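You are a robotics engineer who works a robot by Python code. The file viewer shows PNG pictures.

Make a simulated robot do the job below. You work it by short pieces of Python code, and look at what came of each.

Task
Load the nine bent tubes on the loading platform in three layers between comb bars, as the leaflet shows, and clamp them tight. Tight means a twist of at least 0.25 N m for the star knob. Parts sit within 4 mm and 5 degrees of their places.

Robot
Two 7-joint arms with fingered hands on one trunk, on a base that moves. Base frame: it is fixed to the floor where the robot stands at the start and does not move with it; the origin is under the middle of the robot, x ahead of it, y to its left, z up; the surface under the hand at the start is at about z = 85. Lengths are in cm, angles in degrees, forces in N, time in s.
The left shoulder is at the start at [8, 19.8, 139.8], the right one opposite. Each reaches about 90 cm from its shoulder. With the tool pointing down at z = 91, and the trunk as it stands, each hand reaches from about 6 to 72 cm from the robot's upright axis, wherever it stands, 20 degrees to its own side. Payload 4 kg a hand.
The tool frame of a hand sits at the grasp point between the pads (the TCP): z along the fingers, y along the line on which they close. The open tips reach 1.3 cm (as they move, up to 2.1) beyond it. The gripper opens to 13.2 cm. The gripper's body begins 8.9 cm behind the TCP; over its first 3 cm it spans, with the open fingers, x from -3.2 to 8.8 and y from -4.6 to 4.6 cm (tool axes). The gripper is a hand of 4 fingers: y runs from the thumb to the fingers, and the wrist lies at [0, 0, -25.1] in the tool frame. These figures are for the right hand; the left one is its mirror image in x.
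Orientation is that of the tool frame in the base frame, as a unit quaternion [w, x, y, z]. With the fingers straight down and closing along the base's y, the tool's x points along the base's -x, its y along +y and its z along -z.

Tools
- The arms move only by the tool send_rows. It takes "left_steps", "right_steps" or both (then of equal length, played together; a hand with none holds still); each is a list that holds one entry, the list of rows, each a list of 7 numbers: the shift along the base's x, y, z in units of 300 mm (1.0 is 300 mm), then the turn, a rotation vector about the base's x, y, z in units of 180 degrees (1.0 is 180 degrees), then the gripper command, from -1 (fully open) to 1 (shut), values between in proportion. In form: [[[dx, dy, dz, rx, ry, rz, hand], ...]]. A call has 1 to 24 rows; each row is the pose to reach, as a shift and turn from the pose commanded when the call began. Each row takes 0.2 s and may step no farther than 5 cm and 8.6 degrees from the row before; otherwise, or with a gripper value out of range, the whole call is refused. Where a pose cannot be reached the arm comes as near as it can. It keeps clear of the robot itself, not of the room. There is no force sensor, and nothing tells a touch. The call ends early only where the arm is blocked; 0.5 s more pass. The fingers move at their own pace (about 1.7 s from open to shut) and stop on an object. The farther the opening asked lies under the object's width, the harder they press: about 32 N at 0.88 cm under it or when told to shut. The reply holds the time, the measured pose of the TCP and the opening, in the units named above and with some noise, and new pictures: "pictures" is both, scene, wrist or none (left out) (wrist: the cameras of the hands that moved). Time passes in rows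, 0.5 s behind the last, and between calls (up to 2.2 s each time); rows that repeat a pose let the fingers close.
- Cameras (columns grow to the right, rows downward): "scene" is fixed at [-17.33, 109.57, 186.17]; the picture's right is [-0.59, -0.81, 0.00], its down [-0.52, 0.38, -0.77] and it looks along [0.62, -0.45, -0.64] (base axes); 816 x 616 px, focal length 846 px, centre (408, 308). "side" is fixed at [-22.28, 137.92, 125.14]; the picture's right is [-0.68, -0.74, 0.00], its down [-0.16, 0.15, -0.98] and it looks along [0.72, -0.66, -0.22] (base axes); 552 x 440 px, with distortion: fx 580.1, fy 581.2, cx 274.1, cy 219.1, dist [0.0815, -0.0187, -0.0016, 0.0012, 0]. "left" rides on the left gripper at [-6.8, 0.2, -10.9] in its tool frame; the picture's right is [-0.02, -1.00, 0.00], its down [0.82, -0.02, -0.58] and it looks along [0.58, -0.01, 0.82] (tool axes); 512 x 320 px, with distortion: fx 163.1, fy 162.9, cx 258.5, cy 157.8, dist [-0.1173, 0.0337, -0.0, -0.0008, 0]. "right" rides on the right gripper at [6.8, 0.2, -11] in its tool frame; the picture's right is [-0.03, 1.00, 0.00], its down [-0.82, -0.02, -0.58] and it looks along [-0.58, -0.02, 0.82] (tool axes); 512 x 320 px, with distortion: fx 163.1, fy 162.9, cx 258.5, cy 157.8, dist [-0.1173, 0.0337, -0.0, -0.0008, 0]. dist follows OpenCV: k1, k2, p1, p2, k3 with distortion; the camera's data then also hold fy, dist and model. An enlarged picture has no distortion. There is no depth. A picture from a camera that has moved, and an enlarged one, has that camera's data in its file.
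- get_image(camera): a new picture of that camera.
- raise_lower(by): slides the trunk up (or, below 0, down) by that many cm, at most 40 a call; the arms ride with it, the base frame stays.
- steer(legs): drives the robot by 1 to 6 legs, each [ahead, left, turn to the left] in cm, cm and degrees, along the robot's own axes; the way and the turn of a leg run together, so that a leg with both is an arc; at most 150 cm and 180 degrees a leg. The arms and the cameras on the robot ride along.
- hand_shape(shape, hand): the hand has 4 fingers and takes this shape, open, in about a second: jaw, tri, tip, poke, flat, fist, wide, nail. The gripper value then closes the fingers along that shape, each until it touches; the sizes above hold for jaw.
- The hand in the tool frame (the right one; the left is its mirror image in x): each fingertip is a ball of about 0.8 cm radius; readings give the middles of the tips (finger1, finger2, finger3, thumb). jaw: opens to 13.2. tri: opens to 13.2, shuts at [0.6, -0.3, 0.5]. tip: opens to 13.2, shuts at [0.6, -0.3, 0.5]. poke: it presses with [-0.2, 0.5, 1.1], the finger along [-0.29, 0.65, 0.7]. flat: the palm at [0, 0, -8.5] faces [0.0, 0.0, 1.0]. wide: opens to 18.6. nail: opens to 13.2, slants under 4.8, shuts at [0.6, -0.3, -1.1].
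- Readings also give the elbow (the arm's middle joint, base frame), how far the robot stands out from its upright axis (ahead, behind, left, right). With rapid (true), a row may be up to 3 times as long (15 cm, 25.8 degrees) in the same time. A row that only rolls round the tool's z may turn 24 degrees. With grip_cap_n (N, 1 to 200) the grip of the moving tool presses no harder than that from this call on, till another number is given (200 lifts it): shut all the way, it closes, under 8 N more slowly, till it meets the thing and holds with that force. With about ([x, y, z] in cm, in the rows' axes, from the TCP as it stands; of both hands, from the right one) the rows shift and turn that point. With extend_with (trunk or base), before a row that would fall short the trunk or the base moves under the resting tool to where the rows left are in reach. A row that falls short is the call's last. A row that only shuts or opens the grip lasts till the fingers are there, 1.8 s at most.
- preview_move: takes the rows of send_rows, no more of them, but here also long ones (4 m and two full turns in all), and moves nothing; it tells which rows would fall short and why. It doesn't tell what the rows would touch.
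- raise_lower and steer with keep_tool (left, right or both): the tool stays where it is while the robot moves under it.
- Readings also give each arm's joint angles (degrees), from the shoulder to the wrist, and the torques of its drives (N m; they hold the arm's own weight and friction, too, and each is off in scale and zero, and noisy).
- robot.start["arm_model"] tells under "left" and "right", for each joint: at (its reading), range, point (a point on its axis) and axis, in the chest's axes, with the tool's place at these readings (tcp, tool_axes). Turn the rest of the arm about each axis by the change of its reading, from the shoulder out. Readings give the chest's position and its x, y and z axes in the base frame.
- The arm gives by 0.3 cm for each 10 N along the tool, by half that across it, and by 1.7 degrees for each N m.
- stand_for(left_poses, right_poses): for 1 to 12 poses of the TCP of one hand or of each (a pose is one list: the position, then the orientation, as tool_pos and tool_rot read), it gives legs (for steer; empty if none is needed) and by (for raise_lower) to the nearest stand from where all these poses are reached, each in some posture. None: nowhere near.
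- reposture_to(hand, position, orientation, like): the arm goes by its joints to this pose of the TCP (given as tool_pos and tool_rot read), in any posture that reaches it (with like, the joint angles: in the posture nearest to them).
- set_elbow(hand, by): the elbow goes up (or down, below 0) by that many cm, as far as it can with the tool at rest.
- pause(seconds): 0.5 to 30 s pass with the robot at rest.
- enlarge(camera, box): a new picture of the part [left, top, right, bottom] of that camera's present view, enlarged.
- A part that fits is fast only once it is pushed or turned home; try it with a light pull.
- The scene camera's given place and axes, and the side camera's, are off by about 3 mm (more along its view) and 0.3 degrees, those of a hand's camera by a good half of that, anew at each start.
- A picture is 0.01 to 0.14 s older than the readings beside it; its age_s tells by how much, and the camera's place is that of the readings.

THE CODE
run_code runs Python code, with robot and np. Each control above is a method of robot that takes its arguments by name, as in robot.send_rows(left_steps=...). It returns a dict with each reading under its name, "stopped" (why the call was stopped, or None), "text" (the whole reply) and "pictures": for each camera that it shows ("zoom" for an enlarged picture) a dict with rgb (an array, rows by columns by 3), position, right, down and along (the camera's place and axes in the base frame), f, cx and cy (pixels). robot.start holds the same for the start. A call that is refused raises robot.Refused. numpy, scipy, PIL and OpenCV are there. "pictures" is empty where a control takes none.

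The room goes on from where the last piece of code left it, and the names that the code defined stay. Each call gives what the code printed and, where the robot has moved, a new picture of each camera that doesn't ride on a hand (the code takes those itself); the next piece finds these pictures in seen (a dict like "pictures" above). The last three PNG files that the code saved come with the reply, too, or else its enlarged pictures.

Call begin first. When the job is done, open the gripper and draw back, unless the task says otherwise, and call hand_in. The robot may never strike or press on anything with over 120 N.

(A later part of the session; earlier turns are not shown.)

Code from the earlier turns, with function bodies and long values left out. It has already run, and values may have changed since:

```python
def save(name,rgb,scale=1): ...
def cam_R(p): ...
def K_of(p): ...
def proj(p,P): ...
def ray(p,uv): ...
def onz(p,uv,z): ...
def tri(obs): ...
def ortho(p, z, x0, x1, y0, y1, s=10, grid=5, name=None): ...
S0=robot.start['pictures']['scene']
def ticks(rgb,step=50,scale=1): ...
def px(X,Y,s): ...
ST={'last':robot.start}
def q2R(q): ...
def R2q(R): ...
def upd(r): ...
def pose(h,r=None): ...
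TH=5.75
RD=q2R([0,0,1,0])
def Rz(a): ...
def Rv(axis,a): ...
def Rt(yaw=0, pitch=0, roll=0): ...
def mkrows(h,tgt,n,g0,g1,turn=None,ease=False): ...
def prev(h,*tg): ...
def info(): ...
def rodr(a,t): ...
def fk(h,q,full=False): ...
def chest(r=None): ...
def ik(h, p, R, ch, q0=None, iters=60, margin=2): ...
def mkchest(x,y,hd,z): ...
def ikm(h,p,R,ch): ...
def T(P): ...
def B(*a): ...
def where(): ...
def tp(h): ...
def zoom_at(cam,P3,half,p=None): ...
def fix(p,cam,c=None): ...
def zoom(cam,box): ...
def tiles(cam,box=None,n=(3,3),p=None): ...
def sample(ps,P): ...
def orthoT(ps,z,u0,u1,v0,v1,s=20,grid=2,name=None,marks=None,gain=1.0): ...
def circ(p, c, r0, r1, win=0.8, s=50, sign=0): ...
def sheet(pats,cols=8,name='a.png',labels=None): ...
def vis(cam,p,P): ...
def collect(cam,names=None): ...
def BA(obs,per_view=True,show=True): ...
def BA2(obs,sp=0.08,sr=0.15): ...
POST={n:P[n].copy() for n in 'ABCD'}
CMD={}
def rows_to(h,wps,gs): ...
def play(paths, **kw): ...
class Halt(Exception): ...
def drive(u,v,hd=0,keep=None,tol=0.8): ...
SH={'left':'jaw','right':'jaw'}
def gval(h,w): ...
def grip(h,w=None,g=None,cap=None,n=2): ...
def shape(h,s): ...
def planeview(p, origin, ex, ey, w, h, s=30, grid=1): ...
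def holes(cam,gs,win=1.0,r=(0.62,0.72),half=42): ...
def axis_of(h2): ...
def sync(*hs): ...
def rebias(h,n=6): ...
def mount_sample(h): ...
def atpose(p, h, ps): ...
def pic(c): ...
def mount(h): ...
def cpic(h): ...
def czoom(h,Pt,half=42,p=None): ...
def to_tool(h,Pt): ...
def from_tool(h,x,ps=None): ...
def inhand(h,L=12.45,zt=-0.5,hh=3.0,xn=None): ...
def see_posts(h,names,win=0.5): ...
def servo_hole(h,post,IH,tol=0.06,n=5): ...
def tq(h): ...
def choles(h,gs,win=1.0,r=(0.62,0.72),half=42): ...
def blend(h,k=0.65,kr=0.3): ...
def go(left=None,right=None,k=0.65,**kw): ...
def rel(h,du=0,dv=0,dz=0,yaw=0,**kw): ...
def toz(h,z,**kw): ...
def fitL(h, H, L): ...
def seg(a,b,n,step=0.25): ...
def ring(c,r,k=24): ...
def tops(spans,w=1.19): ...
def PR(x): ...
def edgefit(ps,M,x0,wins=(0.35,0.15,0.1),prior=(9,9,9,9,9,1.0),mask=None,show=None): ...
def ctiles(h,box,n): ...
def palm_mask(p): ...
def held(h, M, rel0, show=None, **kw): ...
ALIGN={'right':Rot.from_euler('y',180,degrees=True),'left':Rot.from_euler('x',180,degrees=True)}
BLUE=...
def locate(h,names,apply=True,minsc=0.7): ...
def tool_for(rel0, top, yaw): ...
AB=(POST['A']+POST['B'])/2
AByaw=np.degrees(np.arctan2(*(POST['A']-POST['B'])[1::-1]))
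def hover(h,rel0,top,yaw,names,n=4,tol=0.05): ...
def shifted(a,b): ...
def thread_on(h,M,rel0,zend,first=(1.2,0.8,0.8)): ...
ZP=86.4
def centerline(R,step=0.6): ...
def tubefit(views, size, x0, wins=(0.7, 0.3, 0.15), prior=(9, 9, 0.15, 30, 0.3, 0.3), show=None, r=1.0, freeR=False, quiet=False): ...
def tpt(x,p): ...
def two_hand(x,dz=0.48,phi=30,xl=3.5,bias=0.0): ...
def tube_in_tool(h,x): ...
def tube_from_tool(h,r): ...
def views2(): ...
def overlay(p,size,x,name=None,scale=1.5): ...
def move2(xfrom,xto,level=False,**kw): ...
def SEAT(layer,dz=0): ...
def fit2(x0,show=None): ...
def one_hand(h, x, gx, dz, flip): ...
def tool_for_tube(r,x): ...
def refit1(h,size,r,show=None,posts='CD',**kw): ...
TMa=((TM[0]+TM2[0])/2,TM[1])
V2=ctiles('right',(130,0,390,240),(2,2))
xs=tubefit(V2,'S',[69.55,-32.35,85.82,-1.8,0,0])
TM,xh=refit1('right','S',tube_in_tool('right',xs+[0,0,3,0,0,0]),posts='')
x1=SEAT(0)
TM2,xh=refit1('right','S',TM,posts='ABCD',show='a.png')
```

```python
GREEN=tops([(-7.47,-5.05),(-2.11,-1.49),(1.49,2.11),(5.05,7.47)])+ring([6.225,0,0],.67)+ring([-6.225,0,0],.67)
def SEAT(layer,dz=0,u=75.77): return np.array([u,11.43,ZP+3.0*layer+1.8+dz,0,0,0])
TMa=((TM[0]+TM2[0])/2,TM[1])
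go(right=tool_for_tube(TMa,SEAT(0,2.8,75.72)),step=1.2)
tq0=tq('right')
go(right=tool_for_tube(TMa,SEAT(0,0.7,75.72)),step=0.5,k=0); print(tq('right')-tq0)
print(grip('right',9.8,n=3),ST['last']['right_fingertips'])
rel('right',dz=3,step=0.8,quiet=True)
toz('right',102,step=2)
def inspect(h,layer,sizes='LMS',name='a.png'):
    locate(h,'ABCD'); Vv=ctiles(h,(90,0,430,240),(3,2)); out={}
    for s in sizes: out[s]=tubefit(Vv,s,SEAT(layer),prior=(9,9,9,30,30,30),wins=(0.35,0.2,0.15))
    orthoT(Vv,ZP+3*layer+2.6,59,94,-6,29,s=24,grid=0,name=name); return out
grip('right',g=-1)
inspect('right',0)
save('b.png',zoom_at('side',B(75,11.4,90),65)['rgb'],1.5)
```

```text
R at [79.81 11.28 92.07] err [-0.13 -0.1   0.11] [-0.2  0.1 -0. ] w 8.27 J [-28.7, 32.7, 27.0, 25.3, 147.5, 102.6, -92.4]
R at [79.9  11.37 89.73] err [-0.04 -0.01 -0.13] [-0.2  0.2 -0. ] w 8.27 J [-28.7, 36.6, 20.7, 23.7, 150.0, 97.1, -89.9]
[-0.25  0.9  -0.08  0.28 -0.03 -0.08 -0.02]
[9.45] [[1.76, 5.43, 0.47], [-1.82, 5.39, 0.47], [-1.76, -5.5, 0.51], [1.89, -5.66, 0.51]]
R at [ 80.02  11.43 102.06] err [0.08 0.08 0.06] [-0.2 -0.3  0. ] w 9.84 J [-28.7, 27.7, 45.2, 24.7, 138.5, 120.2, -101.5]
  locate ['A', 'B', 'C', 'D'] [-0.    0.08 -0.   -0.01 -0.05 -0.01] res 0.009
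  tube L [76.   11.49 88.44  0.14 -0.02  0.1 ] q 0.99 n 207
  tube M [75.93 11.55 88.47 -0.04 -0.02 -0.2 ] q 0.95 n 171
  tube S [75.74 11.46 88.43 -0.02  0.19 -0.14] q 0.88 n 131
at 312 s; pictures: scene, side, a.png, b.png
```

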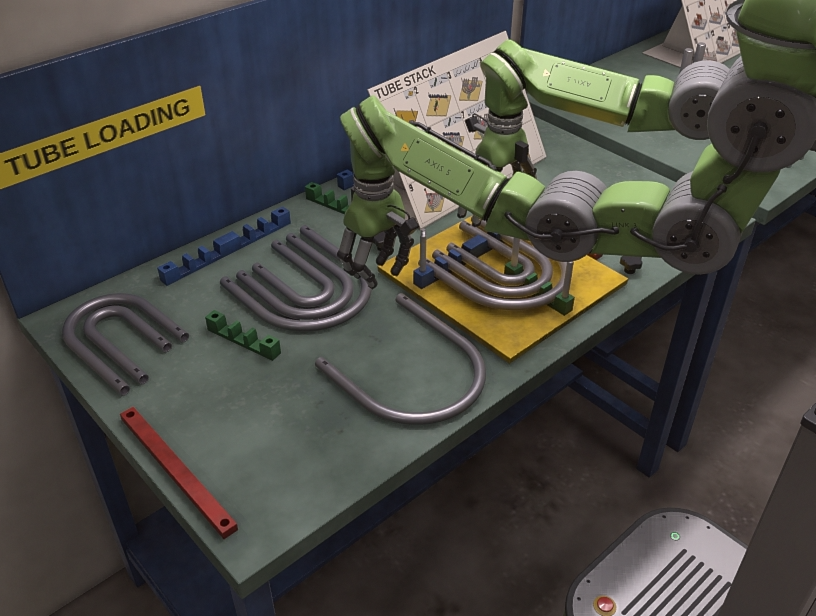

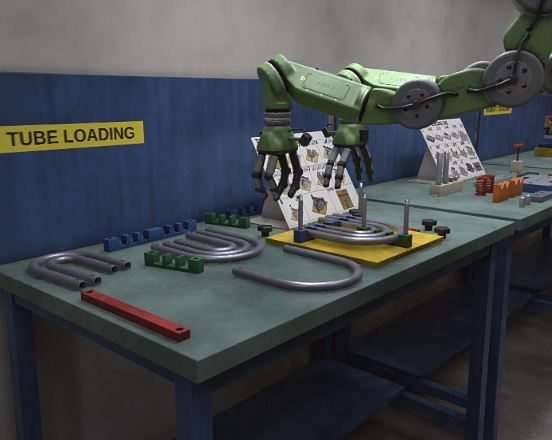

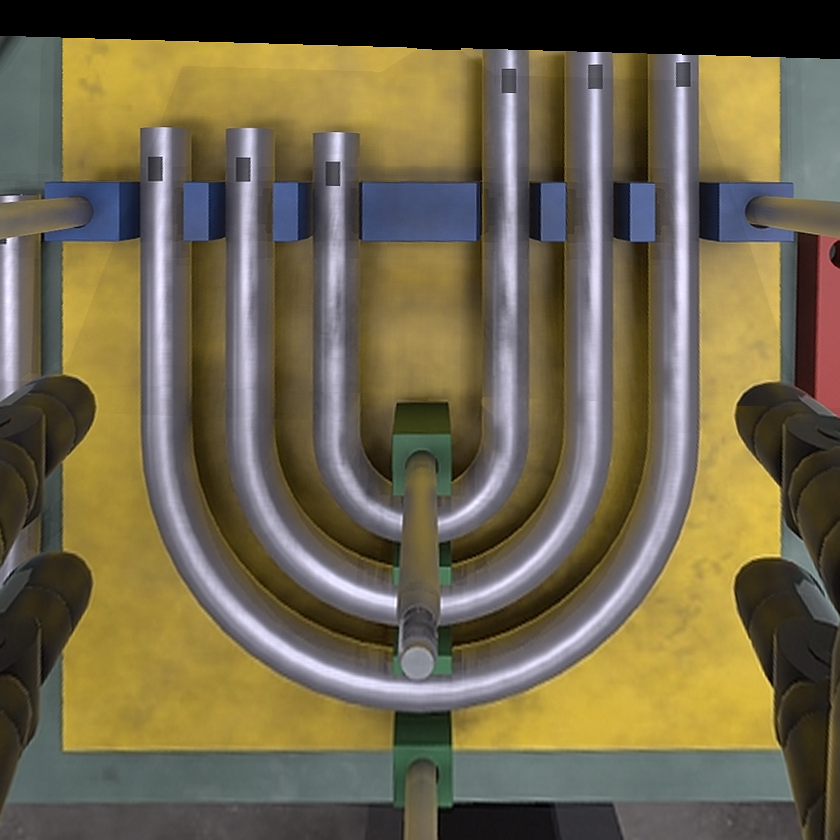

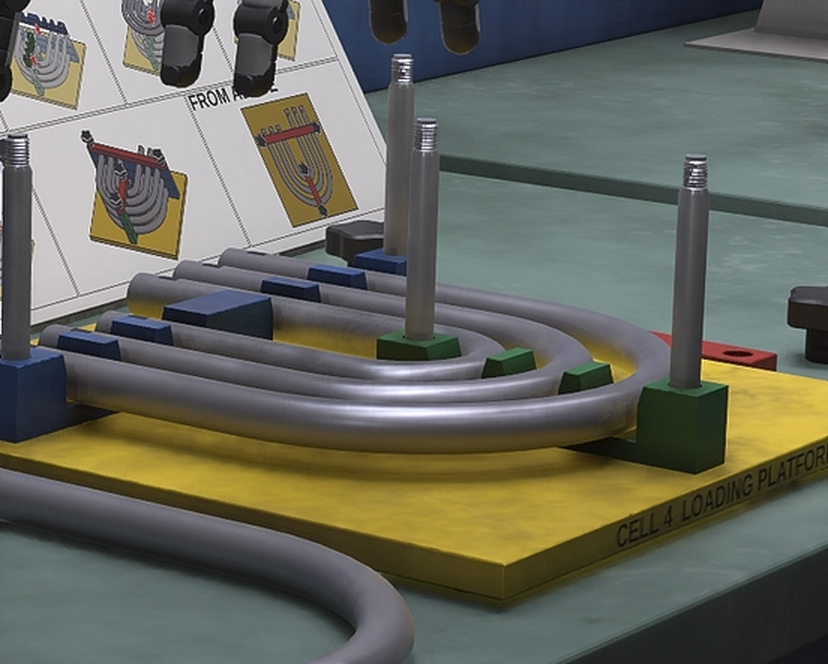

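```python
Vv=ctiles('right',(130,20,390,100),(3,1))
x,q,n=edgefit(Vv,[m for m in BLUE if m[0][2]==0 and abs(m[0][0])<12.2],[85.25,11.44,89.5,90,0,0],prior=(9,9,9,9,.3,.3)); print('blue 1',np.round(x,2),q,n)
def park(h,ahead=52,side=22,z=103,yaw=None,w=2.0):
    r=where(); s=1 if h=='left' else -1
    y=(-180 if h=='left' else 0) if yaw is None else yaw
    cur=(Rz(-TH)*CMD[h][1]*RD.inv()).as_euler('ZYX',degrees=True)[0]
    if SH[h]!='jaw': shape(h,'jaw')
    p=B(r[0]+ahead,r[1]+s*side,z); g={('gl' if h=='left' else 'gr'):gval(h,w)}
    if h=='right' and abs(cur)>120: go(right=((CMD[h][0]+p)/2,Rt(90)),quiet=True,**g)
    if h=='left' and abs(cur)<60: go(left=((CMD[h][0]+p)/2,Rt(-90)),quiet=True,**g)
    go(**{h:(p,Rt(y))},quiet=True,**g)
park('right'); park('left')
drive(23,42); drive(42,42)
go(left=(B(95,58,100),Rt(-180)),gl=gval('left',5.5))
TS=ctiles('left',(60,0,452,245),(3,3))
orthoT(TS,87.87,86,132,28,86,s=18,grid=2,name='a.png')
print(T(onz(fix(S0,'scene'),[(165,267),(281,213),(214,317),(271,341),(313,186),(358,204),(345,174)],87.87)))
```

```text
blue 1 [85.2  11.51 89.66 89.93 -0.   -0.  ] 0.98125 160
robot at [22.433 42.717  0.75 ] chest z 143.25
robot at [42.206 41.953  0.65 ] chest z 143.22
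L at [ 94.76  58.09 100.17] err [-0.24  0.09  0.17] [0.  0.1 0.2] w 5.38 J [-5.5, -5.6, 62.5, 49.2, 50.2, -134.6, -34.8]
[[120.631  59.856  87.87 ]
 [121.067  32.478  87.87 ]
 [101.694  60.715  87.87 ]
 [ 89.652  56.769  87.87 ]
 [125.091  21.144  87.87 ]
 [113.02   18.331  87.87 ]
 [124.365  12.813  87.87 ]]
at 331 s; pictures: scene, side, a.png
```

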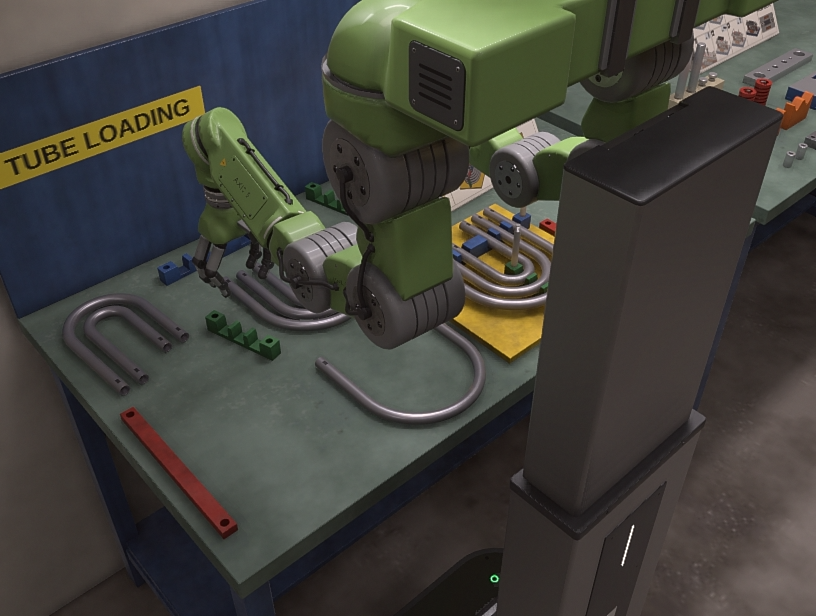

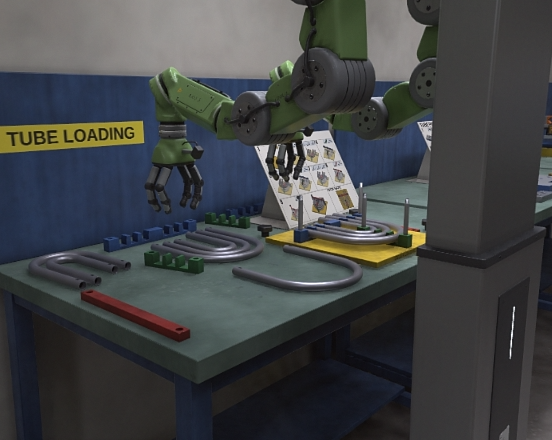

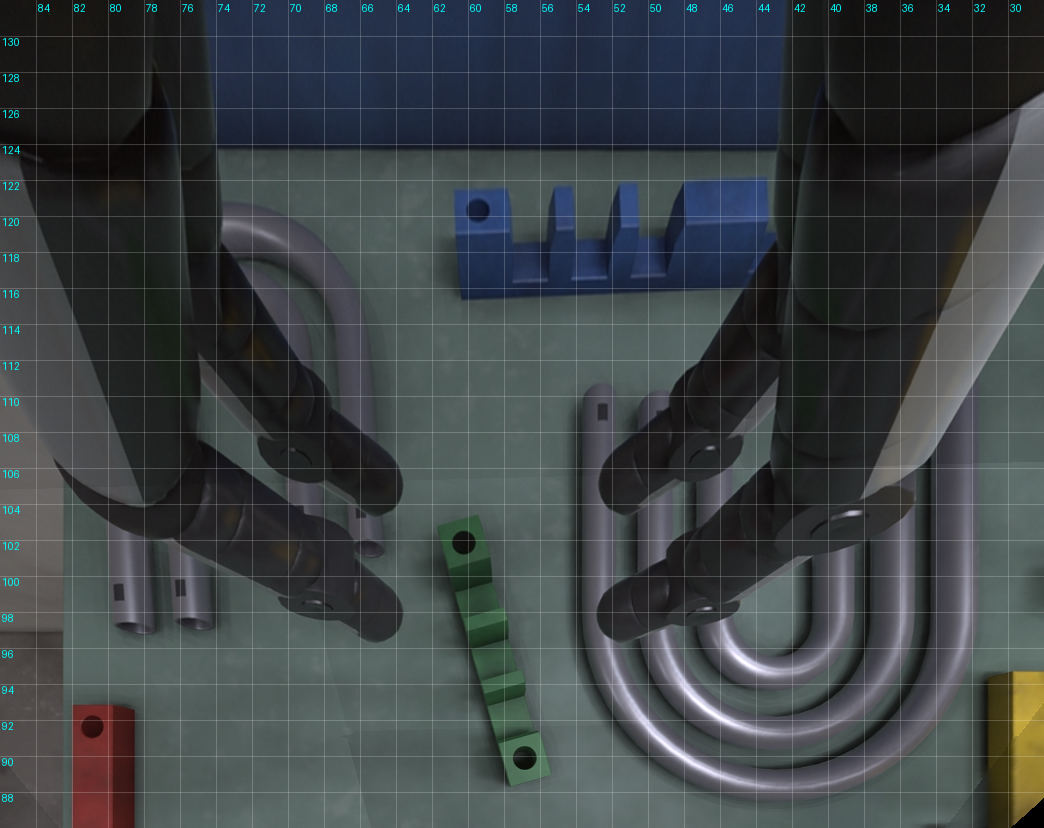

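```python
ZP=86.55
BASEYAW={'left':-180,'right':0}
def pick_green(h,H,zg=2.5):
    H,p1=choles(h,H); H=fitL(h,H,12.46); c,a,L=axis_of(H)
    go(**{h:(B(c[0],c[1],92),Rt(BASEYAW[h]+a)),('gl' if h=='left' else 'gr'):gval(h,4.6)},quiet=True)
    H[:,2]=87.87; H,p2=choles(h,H,win=0.6); H=fitL(h,H,12.46); c,a,L=axis_of(H); print(c,a)
    go(**{h:(B(c[0],c[1],c[2]-3+zg),Rt(BASEYAW[h]+a))},step=1.2)
    r0=held(h,GREEN,(np.array([0,0,zg-3.0]),ALIGN[h]))
    if np.abs(r0[0][:2]).max()>0.3: raise Halt('comb not where expected')
    print(grip(h,g=1,cap=20), ST['last'][h+'_fingertips'])
    rel(h,dz=4,step=1.2,quiet=True)
    return held(h,GREEN,r0,show='a.png')
HG=pick_green('left',np.array([[89.9,56.85,87.87],[101.85,60.25,87.87]]))
go(left=(B(94,58,103),Rt(-180)))
drive(20,42)
go(right=(B(72,8,103),Rt(0)),quiet=True)
drive(20,5)
print(tp('left'),tp('right'))
```

```text
circle [89.9  56.85 87.87] r 0.66 sc 1.47
  circle [101.86  60.23  87.87] r 0.66 sc 1.29
  circle [89.88 56.81 87.87] r 0.66 sc 1.47
  circle [101.85  60.27  87.87] r 0.66 sc 1.23
[95.862 58.538 87.88 ] 16.148027992864677
L at [96.01 58.74 87.43] err [0.15 0.2  0.05] [ 0.3 -0.3  0. ] w 4.59 J [-5.0, 2.8, 41.9, 43.9, 33.7, -107.0, -35.5]
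  held at [95.95 58.65 87.84 15.93 -0.61 -0.03] q 0.82 n 154 tool [-0.01  0.01 -0.43] [-0.08  0.5   0.22]
[1.89] [[-1.78, 1.81, 0.55], [1.84, 1.79, 0.43], [1.89, -1.69, 0.54], [-1.78, -1.6, 0.47]]
  held at [95.88 58.56 91.96 16.03 -0.88  0.04] q 0.85 n 155 tool [-0.03  0.06 -0.49] [-0.07  0.68  0.12]
L at [ 93.94  58.   103.01] err [-0.06 -0.    0.01] [-0.  -0.1  0.1] w 1.93 J [-5.8, -8.8, 69.1, 49.4, 54.6, -141.0, -30.1]
robot at [20.63  42.185  0.35 ] chest z 143.21
robot at [19.755  4.644  0.65 ] chest z 143.2
[ 71.747  20.425 103.03 ] [ 71.697 -29.08  102.71 ]
at 347 s; pictures: scene, side, a.png
```

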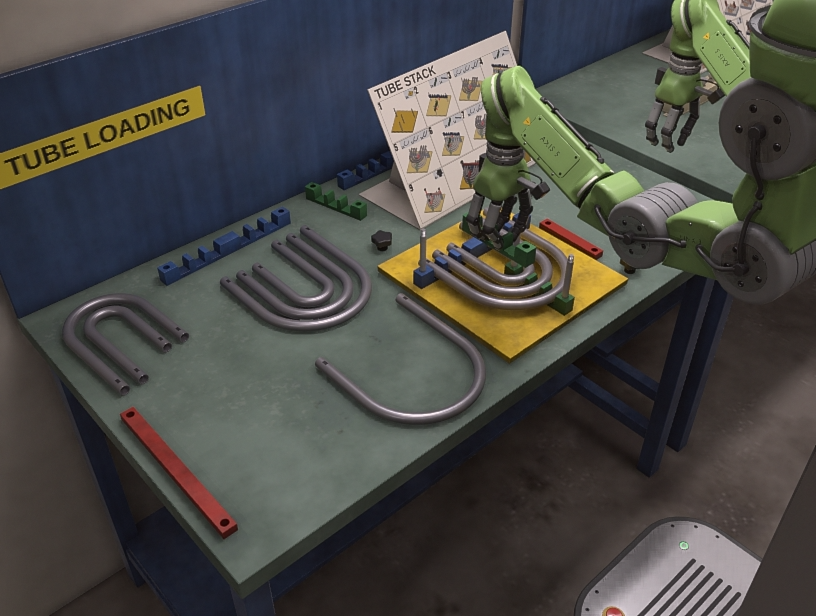

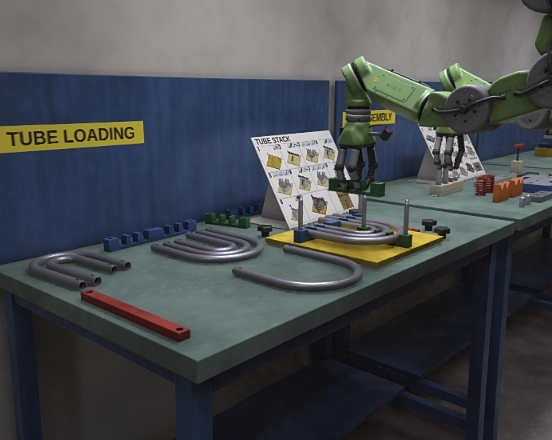

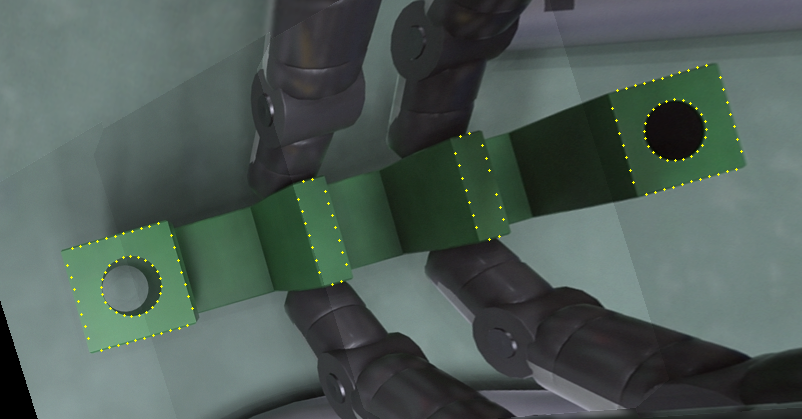

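```python
CD=(POST['C']+POST['D'])/2; CDyaw=np.degrees(np.arctan2(*(POST['C']-POST['D'])[1::-1]))
def place_short(h,M,r0,bottom,hh=3.0,zmin=90.4,open_w=3.6):
    s=1 if h=='left' else -1
    go(**{h:tool_for(r0,[CD[0],CD[1]+s*2.2,99.8+hh],CDyaw)},quiet=True)
    pats=locate(h,'CD'); r0=held(h,M,r0)
    IH,p2=inhand(h,zt=r0[0][2],hh=hh)
    go(**{h:tool_for(r0,[CD[0],CD[1],99.7+hh],CDyaw)},step=1,quiet=True,k=0,hold=2)
    ok,p3=servo_hole(h,'D',IH); sheet(pats+p2+p3,6,'a.png')
    if not ok: raise Halt('not centred')
    cur=thread_on(h,M,r0,max(zmin,bottom+hh+r0[0][2]+0.2))
    print(grip(h,open_w)); toz(h,103,step=2,quiet=True)
place_short('left',GREEN,HG,ZP+3)
save('b.png',zoom_at('side',B(70,11.4,92),55)['rgb'],1.5)
```

```text
locate ['C', 'D'] [-0.1   0.04  0.06 -0.   -0.01 -0.01] res 0.009
  held at [ 68.46  13.79 103.04   0.24   0.89  -0.02] q 0.69 n 154 tool [-0.02  0.02 -0.51] [-0.11 -0.25 -0.03]
{'nt': array([-6.23,  0.03, -0.51]), 'nb': array([-6.27,  0.06,  2.49]), 'ft': array([ 6.22,  0.01, -0.46])} r [0.672 0.656 0.65 ] sc [1.04 0.84 1.57]
  post D [62.34 11.42 98.95] d [-0.06  0.02] r 0.397 sc 1.45
  off [-0.05  0.04 -0.72]
  post D [62.45 11.49 98.95] d [0.05 0.08] r 0.402 sc 1.28
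  off [-0.01 -0.03 -0.72]
  held at [ 68.68  11.57 101.53   0.02   0.52  -0.45] q 0.81 n 150 tool [-0.03  0.   -0.53] [-0.53 -0.8   0.06]
  z 101.0 dz err 0.05 shift 0.03 0.69 tq [-0.  -0.5 -0.5 -0.2  0.   0.  -0. ]
  held at [ 68.68  11.57 100.71   0.02   0.28  -0.6 ] q 0.80 n 152 tool [-0.03  0.01 -0.52] [-0.67 -0.56  0.06]
  z 100.2 dz err 0.02 shift 0.02 0.65 tq [-0.5 -1.1 -1.   0.1 -0.1  0.1 -0.1]
  held at [68.67 11.57 99.94  0.02  0.65 -0.41] q 0.78 n 153 tool [-0.04  0.01 -0.54] [-0.48 -0.93  0.06]
  z 99.4 dz err 0.01 shift 0.04 0.78 tq [ 0.  -0.1 -0.4  0.2 -0.   0.1 -0. ]
  held at [68.65 11.57 96.9  -0.02  0.13 -0.54] q 0.77 n 150 tool [-0.06  0.01 -0.51] [-0.61 -0.41  0.1 ]
  z 96.4 dz err 0.07 shift 0.05 0.54 tq [ 0.2 -0.4 -0.7 -0.1 -0.2 -0.1 -0. ]
  held at [68.65 11.55 93.9  -0.08  0.3  -0.35] q 0.73 n 137 tool [-0.06  0.03 -0.5 ] [-0.42 -0.58  0.16]
  z 93.4 dz err 0.05 shift 0.05 0.49 tq [ 0.4 -1.  -1.1  0.  -0.2 -0.1 -0.1]
  held at [68.64 11.55 92.77  0.03 -0.07  0.14] q 0.81 n 135 tool [-0.07  0.03 -0.53] [ 0.07 -0.21  0.05]
  z 92.24 dz err 0.17 shift 0.06 0.2 tq [ 0.  -2.2 -3.3 -0.7 -0.  -0.   0. ]
[3.7]
at 361 s; pictures: scene, side, a.png, b.png
```

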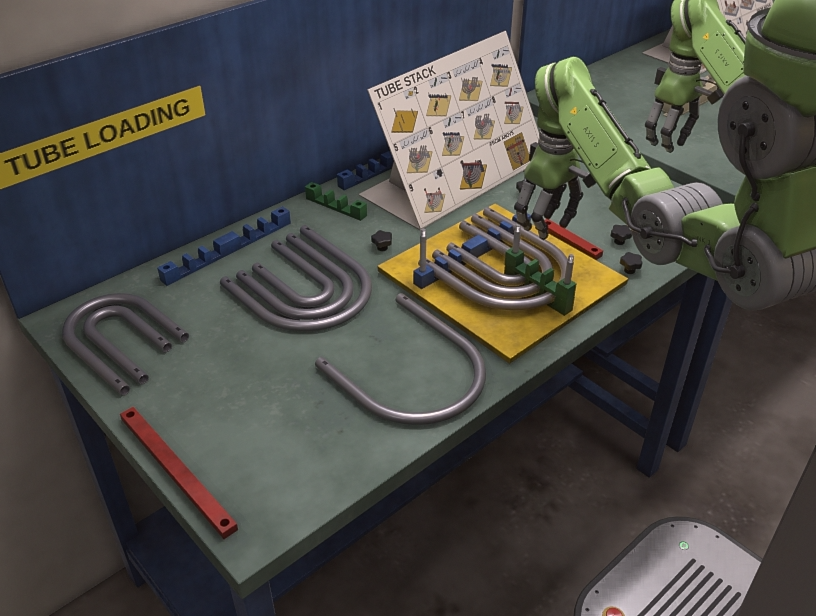

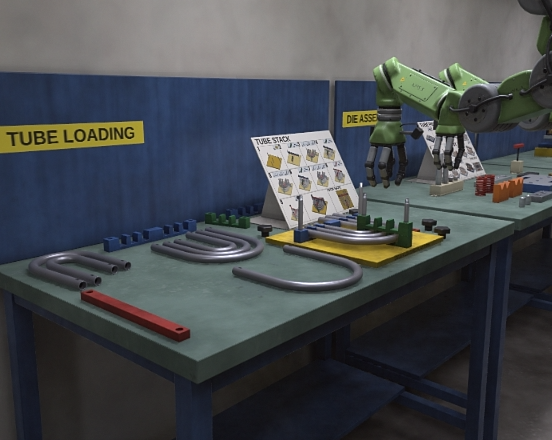

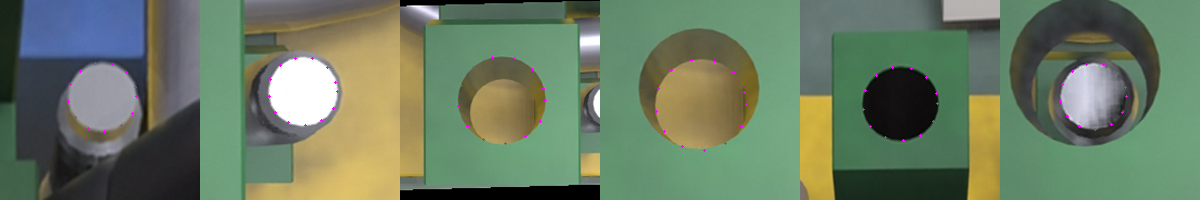

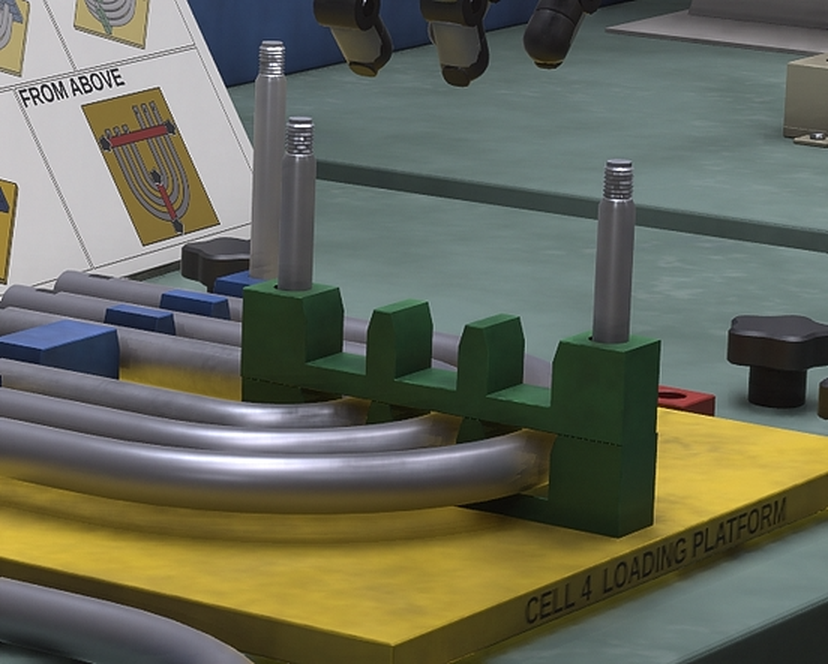

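```python
HC=3.1; ZT=84.78
def SEAT(layer,dz=0,u=75.77): return np.array([u,11.43,ZP+HC*layer+1.9+dz,0,0,0])
def trunk(z,keep='both'):
    r=upd(robot.raise_lower(by=float(z-ST['last']['chest position'][2]),keep_tool=keep)); sync(); print('chest',r['chest position'][2],tp('left'),tp('right'))
    if r.get('stopped'): raise Halt('trunk')
go(left=(B(74,22,103),Rt(-90)),gl=gval('left',4.2),quiet=True)
drive(20,34)
park('right',ahead=42,side=60,yaw=-30)
drive(44,34)
info()
ch=mkchest(*B(53,34,0)[:2],TH,132)
for z in (98,87.4): print(ik('left',B(120.85,46.2,z),Rt(-89),ch))
print(ik('right',B(95,-26,103),Rt(-30),ch))
```

```text
robot at [19.941 33.943  0.75 ] chest z 142.77
robot at [44.55 34.39  0.55] chest z 142.8
time_s 374.0
left_tool_pos [93.34, 60.88, 102.84]
left_tool_rot [-0.001, 0.672, 0.74, -0.002]
left_gripper_width 4.25
left_shape jaw
left_fingertips [[-1.78, 2.86, 0.53], [1.77, 2.88, 0.57], [1.79, -2.86, 0.64], [-1.75, -2.93, 0.5]]
left_joint angles [-3.4, -5.1, 79.3, 28.6, 46.5, -128.9, 49.0]
left_joint torques [0.03, 15.59, 14.32, 4.66, 0.24, -0.21, 0.08]
left_elbow [62.13, 59.53, 124.72]
right_tool_pos [88.36, -17.81, 102.98]
right_tool_rot [-0.002, 0.211, 0.978, 0.0]
right_gripper_width 2.03
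right_shape jaw
right_fingertips [[1.88, 1.8, 0.4], [-1.88, 1.81, 0.51], [-1.79, -1.81, 0.53], [1.86, -1.81, 0.46]]
right_joint angles [51.4, 21.2, 39.4, 48.2, 126.3, 139.7, 15.5]
right_joint torques [1.82, 18.25, 11.3, 6.68, -0.3, 0.12, 0.12]
right_elbow [66.91, 3.58, 122.17]
trunk travel left (down, up) [-83.7, 0.3]
robot x, y, heading [40.88, 38.68, 6.3]
stands out [61.0, 27.5, 27.5, 67.3]
chest position [41.69, 38.22, 142.8]
chest axes [[0.9942, 0.1078, -0.0039], [-0.1077, 0.9942, 0.0013], [0.004, -0.0009, 1.0]]
(array([  -7.121,   48.1  ,   37.798,   10.409,   40.32 , -118.873,   48.386]), np.float64(0.016774918608503143))
(array([ -7.131,  52.579,  18.274,  12.054,  30.809, -99.892,  38.869]), np.float64(0.009020320652049302))
(array([ 49.788,  23.219,  57.473,  36.331, 109.057, 160.222,  -0.638]), np.float64(0.0009490820811722836))
at 374 s; pictures: scene, side
```

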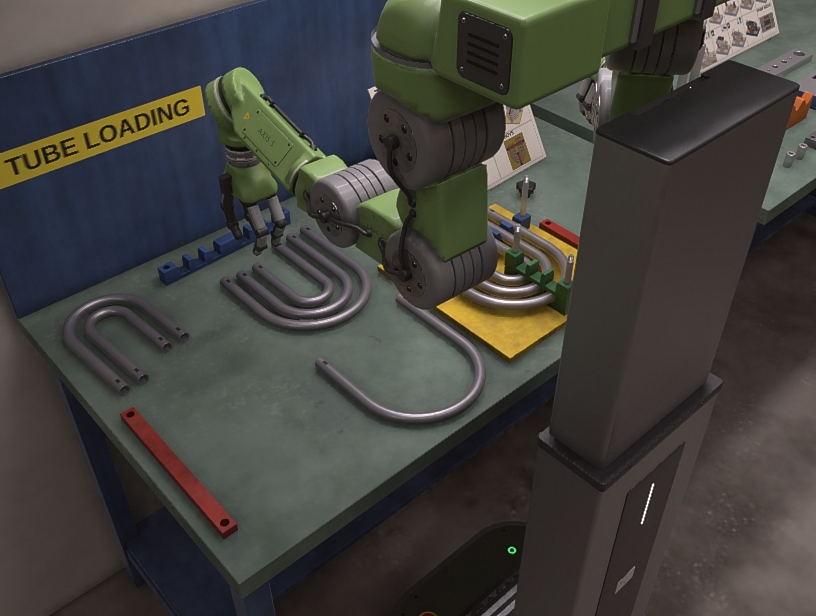

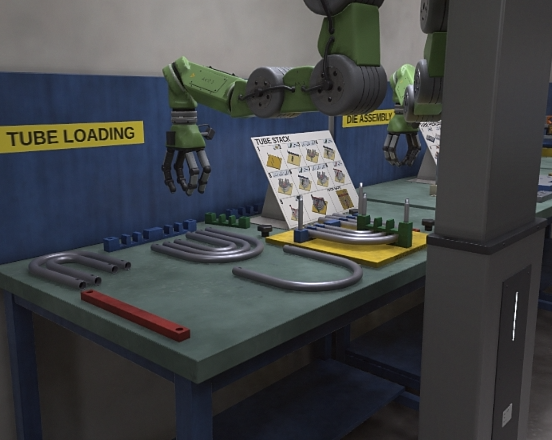

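```python
X,e=tri([(fix(seen['scene'],'scene'),(539,435)),(fix(seen['side'],'side'),(427,237))]); print('column corner',T(X),e)
if T(X)[0]+9.5>52: raise Halt('column too near')
drive(53.5,35)
go(left=(B(110,48,102),Rt(-90)),quiet=True)
trunk(132.5)
go(left=(B(118,38,98),Rt(-89)))
H,pats=choles('left',[[121.05,32.5,87.87],[120.6,59.86,87.87]]); H=fitL('left',H,27.74); c,a,L=axis_of(H); print(c,a)
TS=ctiles('left',(60,0,452,245),(3,2))
orthoT(TS,ZT,108,132,8,64,s=20,grid=2,name='a.png'); save('b.png',zoom_at('side',pose('left')[0]+[0,0,12],90)['rgb'],1.5)
```

```text
column corner [38.348 47.213 99.842] [array([-0.3, -0.1]), array([0.3, 0.1])]
robot at [53.717 34.803  0.45 ] chest z 142.7
chest 140.48 [109.814  48.02  102.36 ] [ 95.232 -25.922 103.09 ]
L at [118.14  37.75  97.9 ] err [ 0.14 -0.25 -0.1 ] [-0.1  0.1 -0. ] w 4.25 J [-16.7, 40.7, 34.6, 14.5, 35.2, -109.0, 52.2]
  circle [121.5   31.93  87.87] r 0.66 sc 1.41
  circle [120.21  59.67  87.87] r 0.65 sc 1.10
[120.851  45.788  87.892] 92.67290494608629
at 382 s; pictures: scene, side, a.png, b.png
```

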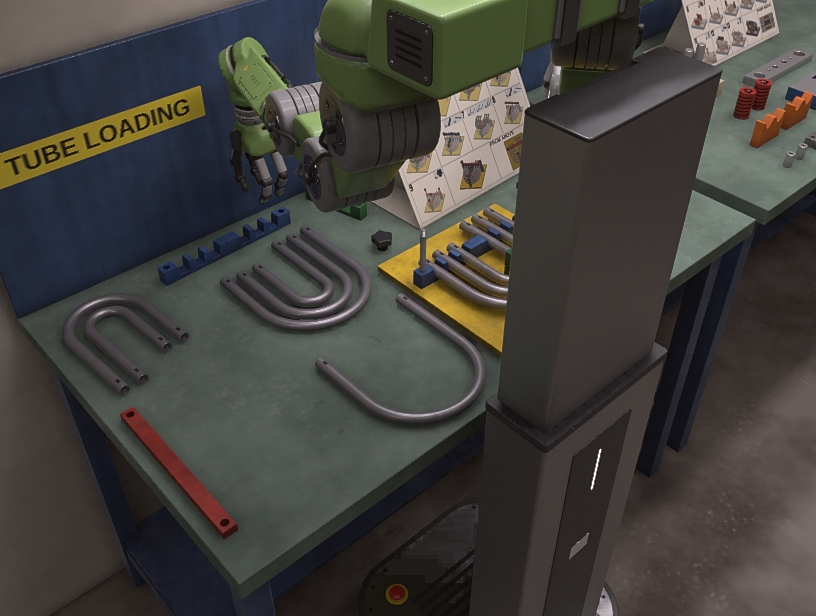

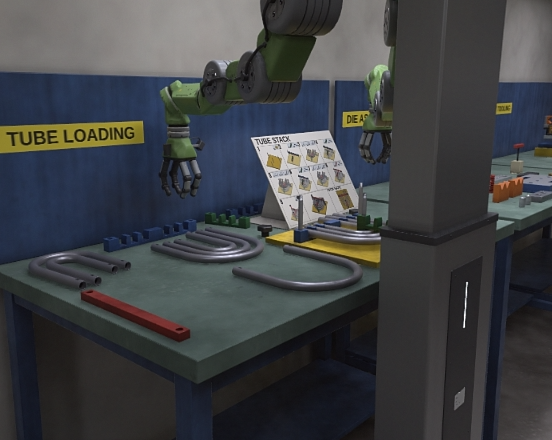

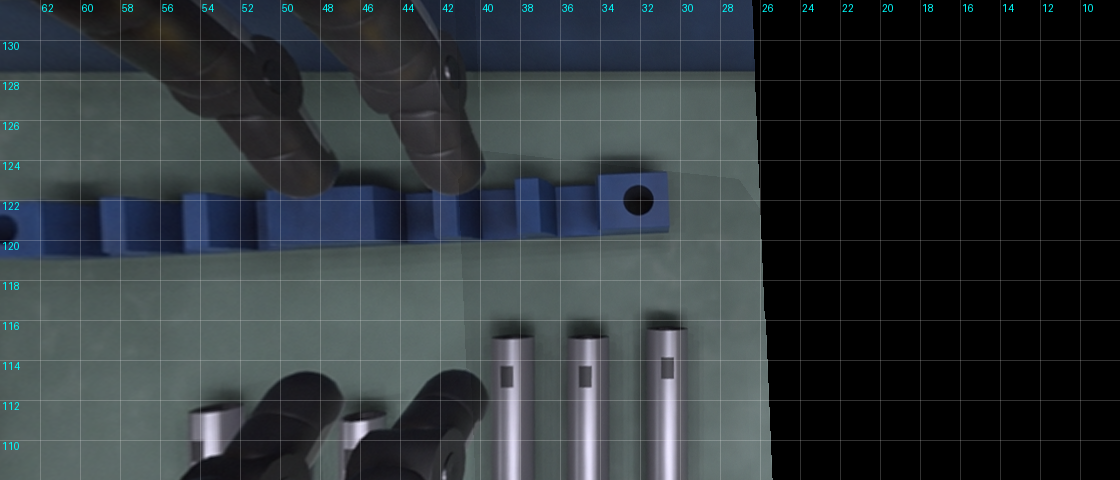

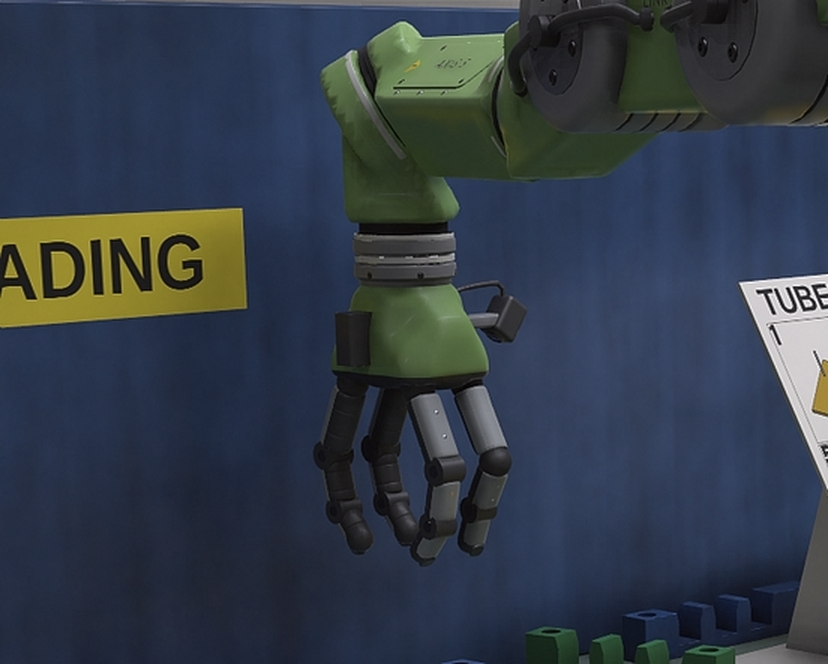

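```python
r=upd(robot.raise_lower(by=-5)); sync(); print(r['text'].split('\n')[0:2],r['chest position'],tp('left'),tp('right'))
tgt=(B(c[0],c[1],ZT+2.8),Rt(-180+a))
prev('left',(tgt[0]+[0,0,5],tgt[1]),tgt)
go(left=(tgt[0]+[0,0,5],tgt[1]),step=2)
go(left=tgt,step=1.2)
HB=held('left',BLUE,(np.array([0,0,-0.3]),ALIGN['left']),show='a.png')
save('b.png',zoom_at('side',pose('left')[0]+[0,0,12],90)['rgb'],1.5); print(ST['last']['chest position'])
```

```text
['time_s: 383.4', 'left_tool_pos: [113.85, 49.53, 93.11]'] [50.32, 39.83, 135.59] [118.239  37.874  93.11 ] [ 95.201 -25.928  98.28 ]
every row is in reach
left fingertips at the last pose, as now bent (base frame): [[118.5, 56.3, 87.0], [118.0, 59.9, 87.0], [112.3, 59.0, 86.9], [112.8, 55.5, 87.0]]
L at [120.6   45.98  92.47] err [-0.25  0.19 -0.11] [ 0.5 -0.  -0.1] w 4.25 J [-8.7, 44.9, 28.7, 14.7, 33.7, -106.9, 44.8]
L at [120.85  45.66  87.42] err [ 0.   -0.13 -0.16] [ 0.2 -0.  -0.1] w 4.25 J [-8.9, 52.7, 12.6, 14.7, 28.7, -95.5, 39.8]
  held at [120.81  45.78  87.9   92.69   0.09  -0.01] q 1.00 n 214 tool [ 0.07 -0.04 -0.43] [-0.   -0.13 -0.06]
[50.37, 39.85, 135.59]
at 388 s; pictures: scene, side, a.png, b.png
```

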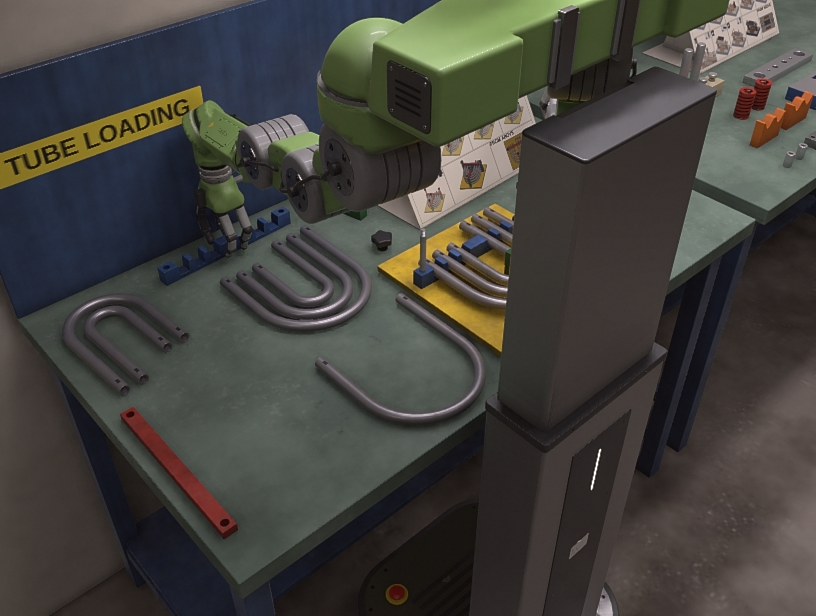

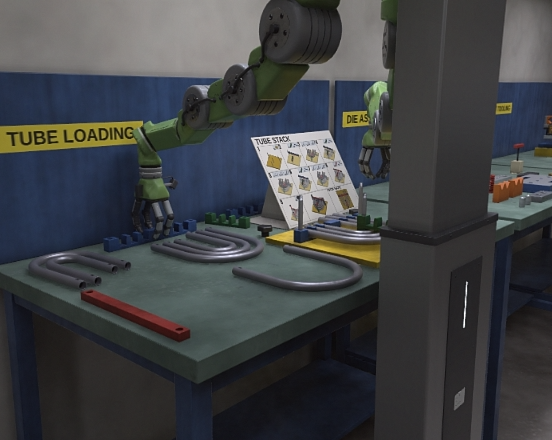

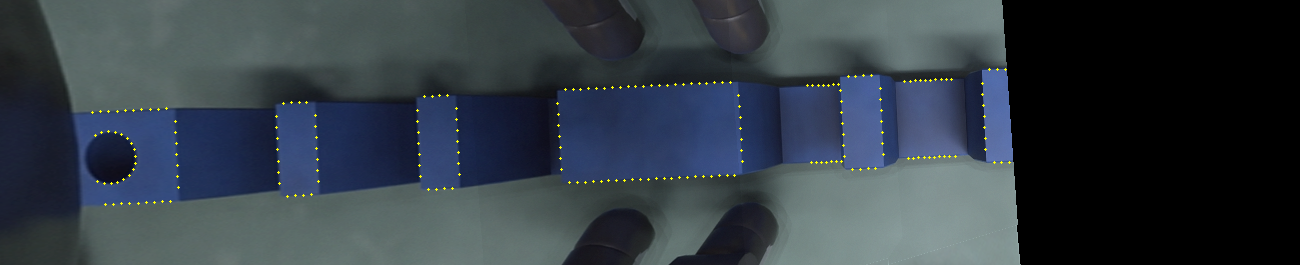

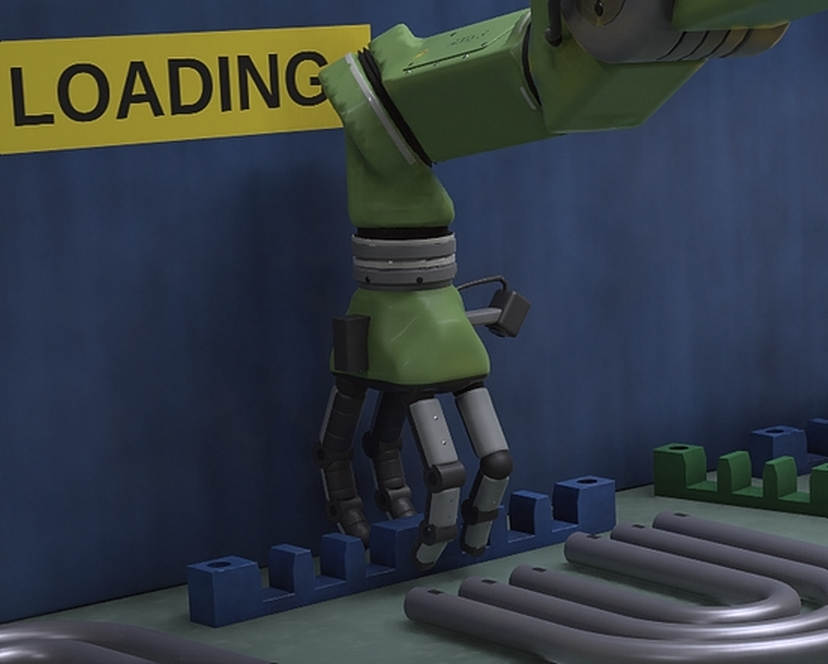

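```python
print(grip('left',g=1,cap=25), ST['last']['left_fingertips'])
rel('left',du=-0.5,dz=4,step=1.0,quiet=True)
HB=held('left',BLUE,HB,prior=(9,9,9,9,9,9))
go(left=(B(112,46,96),Rt(-90)),quiet=True)
r=upd(robot.raise_lower(by=7.3)); sync(); print(r['chest position'],tp('left'),tp('right'))
toz('left',103.3,quiet=True)
drive(26,34)
park('right',ahead=53,side=28)
drive(26,3)
print(tp('left'),tp('right'))
def place_long(h,M,r0,bottom,hh=HC,open_w=4.0,yaw=None,names='CD',first=(1.2,0.8,0.8)):
    yaw=AByaw if yaw is None else yaw
    go(**{h:tool_for(r0,[AB[0]-3.2,AB[1],99.9+hh],yaw)},quiet=True)
    r0=held(h,M,r0,prior=(9,9,9,9,9,9)); p1=locate(h,'ACD')
    p2=hover(h,r0,[AB[0],AB[1],99.6+hh],yaw,names,tol=0.07)
    sheet(p1+p2,6,'a.png')
    save('b.png',np.hstack([zoom_at('side',B(POST['A']),30)['rgb'],zoom_at('side',B(POST['B']),30)['rgb']]))
    return r0
HB=place_long('left',BLUE,HB,ZP+HC)
```

```text
[1.9] [[-1.84, 1.83, 0.53], [1.8, 1.73, 0.55], [1.83, -1.49, 0.5], [-1.84, -1.57, 0.55]]
  held at [120.35  45.77  92.06  92.89   0.3    0.38] q 0.96 n 212 tool [ 0.09  0.03 -0.5 ] [ 0.36 -0.27 -0.26]
[50.27, 39.64, 142.59] [111.89   45.981 103.12 ] [ 95.212 -26.02  105.45 ]
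robot at [26.595 34.147  0.25 ] chest z 142.57
robot at [26.079  3.676  0.25 ] chest z 143.25
[ 83.964  14.491 103.72 ] [ 78.924 -24.782 103.21 ]
  held at [ 82.08  11.54 102.94  90.36   0.47  -0.75] q 0.93 n 217 tool [ 0.09 -0.01 -0.51] [-0.46 -0.78 -0.57]
  locate ['C', 'D'] [ 0.11 -0.05  0.05 -0.    0.06  0.  ] res 0.012
  locate ['C', 'D'] [ 0.07 -0.03 -0.04 -0.    0.   -0.03] res 0.007
  left over [-0.06 -0.11 -0.05] [-0.01 -0.03 -0.07]
  locate ['C', 'D'] [ 0.01  0.05 -0.02  0.   -0.   -0.05] res 0.008
  left over [ 0.01  0.05 -0.02] [ 0.    0.   -0.05]
at 410 s; pictures: scene, side, a.png, b.png
```

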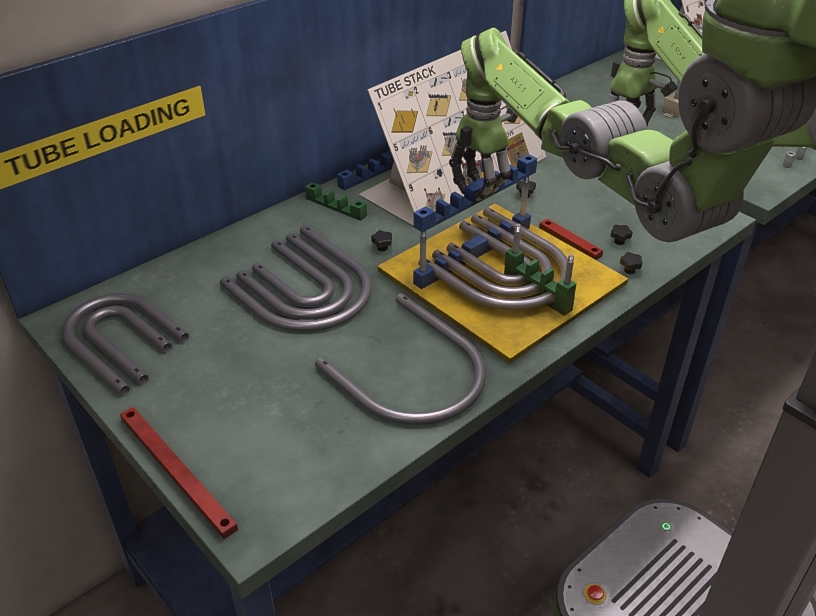

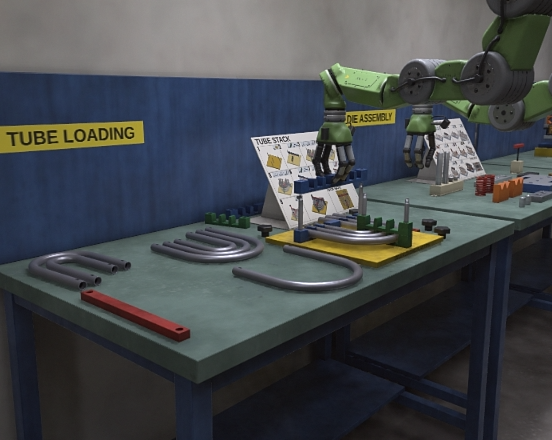

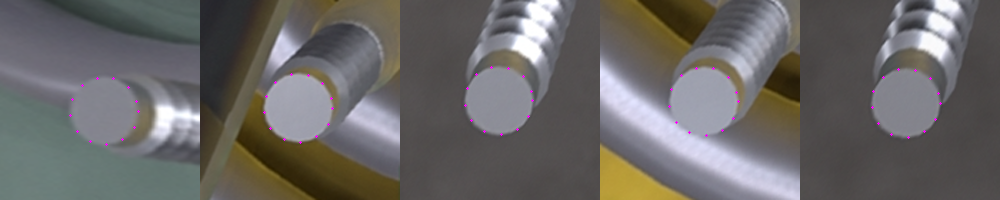

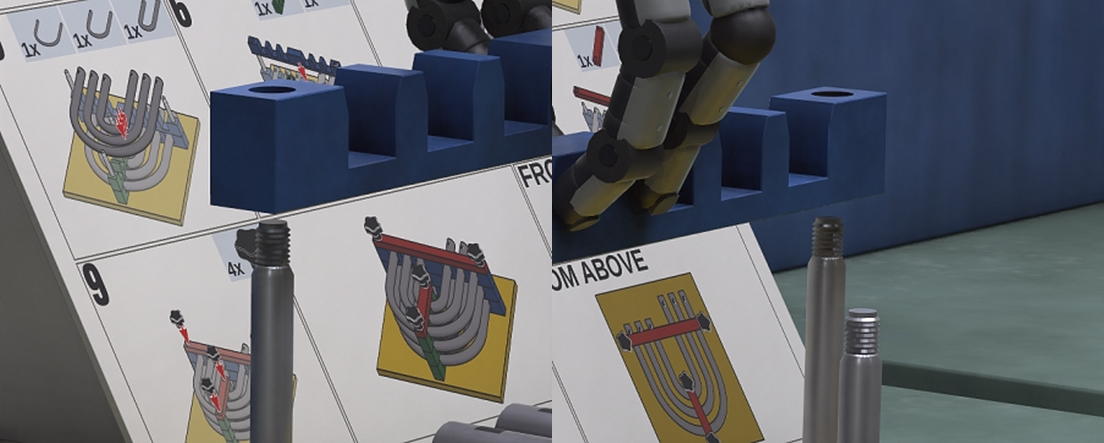

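```python
cur=thread_on('left',BLUE,HB,ZP+2*HC+HB[0][2]+0.2)
print(grip('left',4.0)); toz('left',103,step=2,quiet=True)
save('b.png',zoom_at('side',B(78,11.4,92),65)['rgb'],1.5)
```

```text
held at [ 85.27  11.5  101.52  90.     0.49   0.16] q 0.95 n 224 tool [ 0.11 -0.   -0.54] [-0.3  -1.26 -0.55]
  z 100.98 dz err -0.11 shift 0.04 0.51 tq [ 0.2 -0.5  0.4  0.3 -0.   0.  -0. ]
  held at [ 85.27  11.5  100.72  90.08   0.48   0.32] q 0.96 n 224 tool [ 0.11 -0.   -0.54] [-0.14 -1.26 -0.63]
  z 100.18 dz err -0.14 shift 0.04 0.59 tq [-0.  -0.3  0.2  0.7 -0.1  0.1 -0. ]
  held at [85.27 11.5  99.91 90.02  0.47  0.22] q 0.93 n 224 tool [ 0.11 -0.   -0.53] [-0.24 -1.25 -0.57]
  z 99.38 dz err -0.05 shift 0.03 0.52 tq [ 0.2 -0.8  0.2  0.3 -0.   0.  -0. ]
  held at [85.26 11.5  96.91 90.13  0.51  0.  ] q 0.96 n 219 tool [ 0.11 -0.02 -0.54] [-0.46 -1.29 -0.67]
  z 96.38 dz err 0.01 shift 0.03 0.52 tq [-0.3 -0.3  0.4  0.4  0.   0.1  0. ]
  held at [85.26 11.5  93.91 90.13  0.53  0.1 ] q 0.95 n 218 tool [ 0.1  -0.01 -0.53] [-0.36 -1.31 -0.68]
  z 93.38 dz err 0.12 shift 0.03 0.55 tq [ 0.3 -0.5  0.   0.1 -0.   0.   0. ]
  held at [85.26 11.5  92.98 90.13  0.34  0.15] q 0.95 n 219 tool [ 0.1  -0.01 -0.53] [-0.31 -1.12 -0.68]
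  z 92.44 dz err 0.08 shift 0.03 0.39 tq [-0.4 -0.6  0.1  0.1 -0.   0.   0. ]
[3.96]
at 420 s; pictures: scene, side, b.png
```

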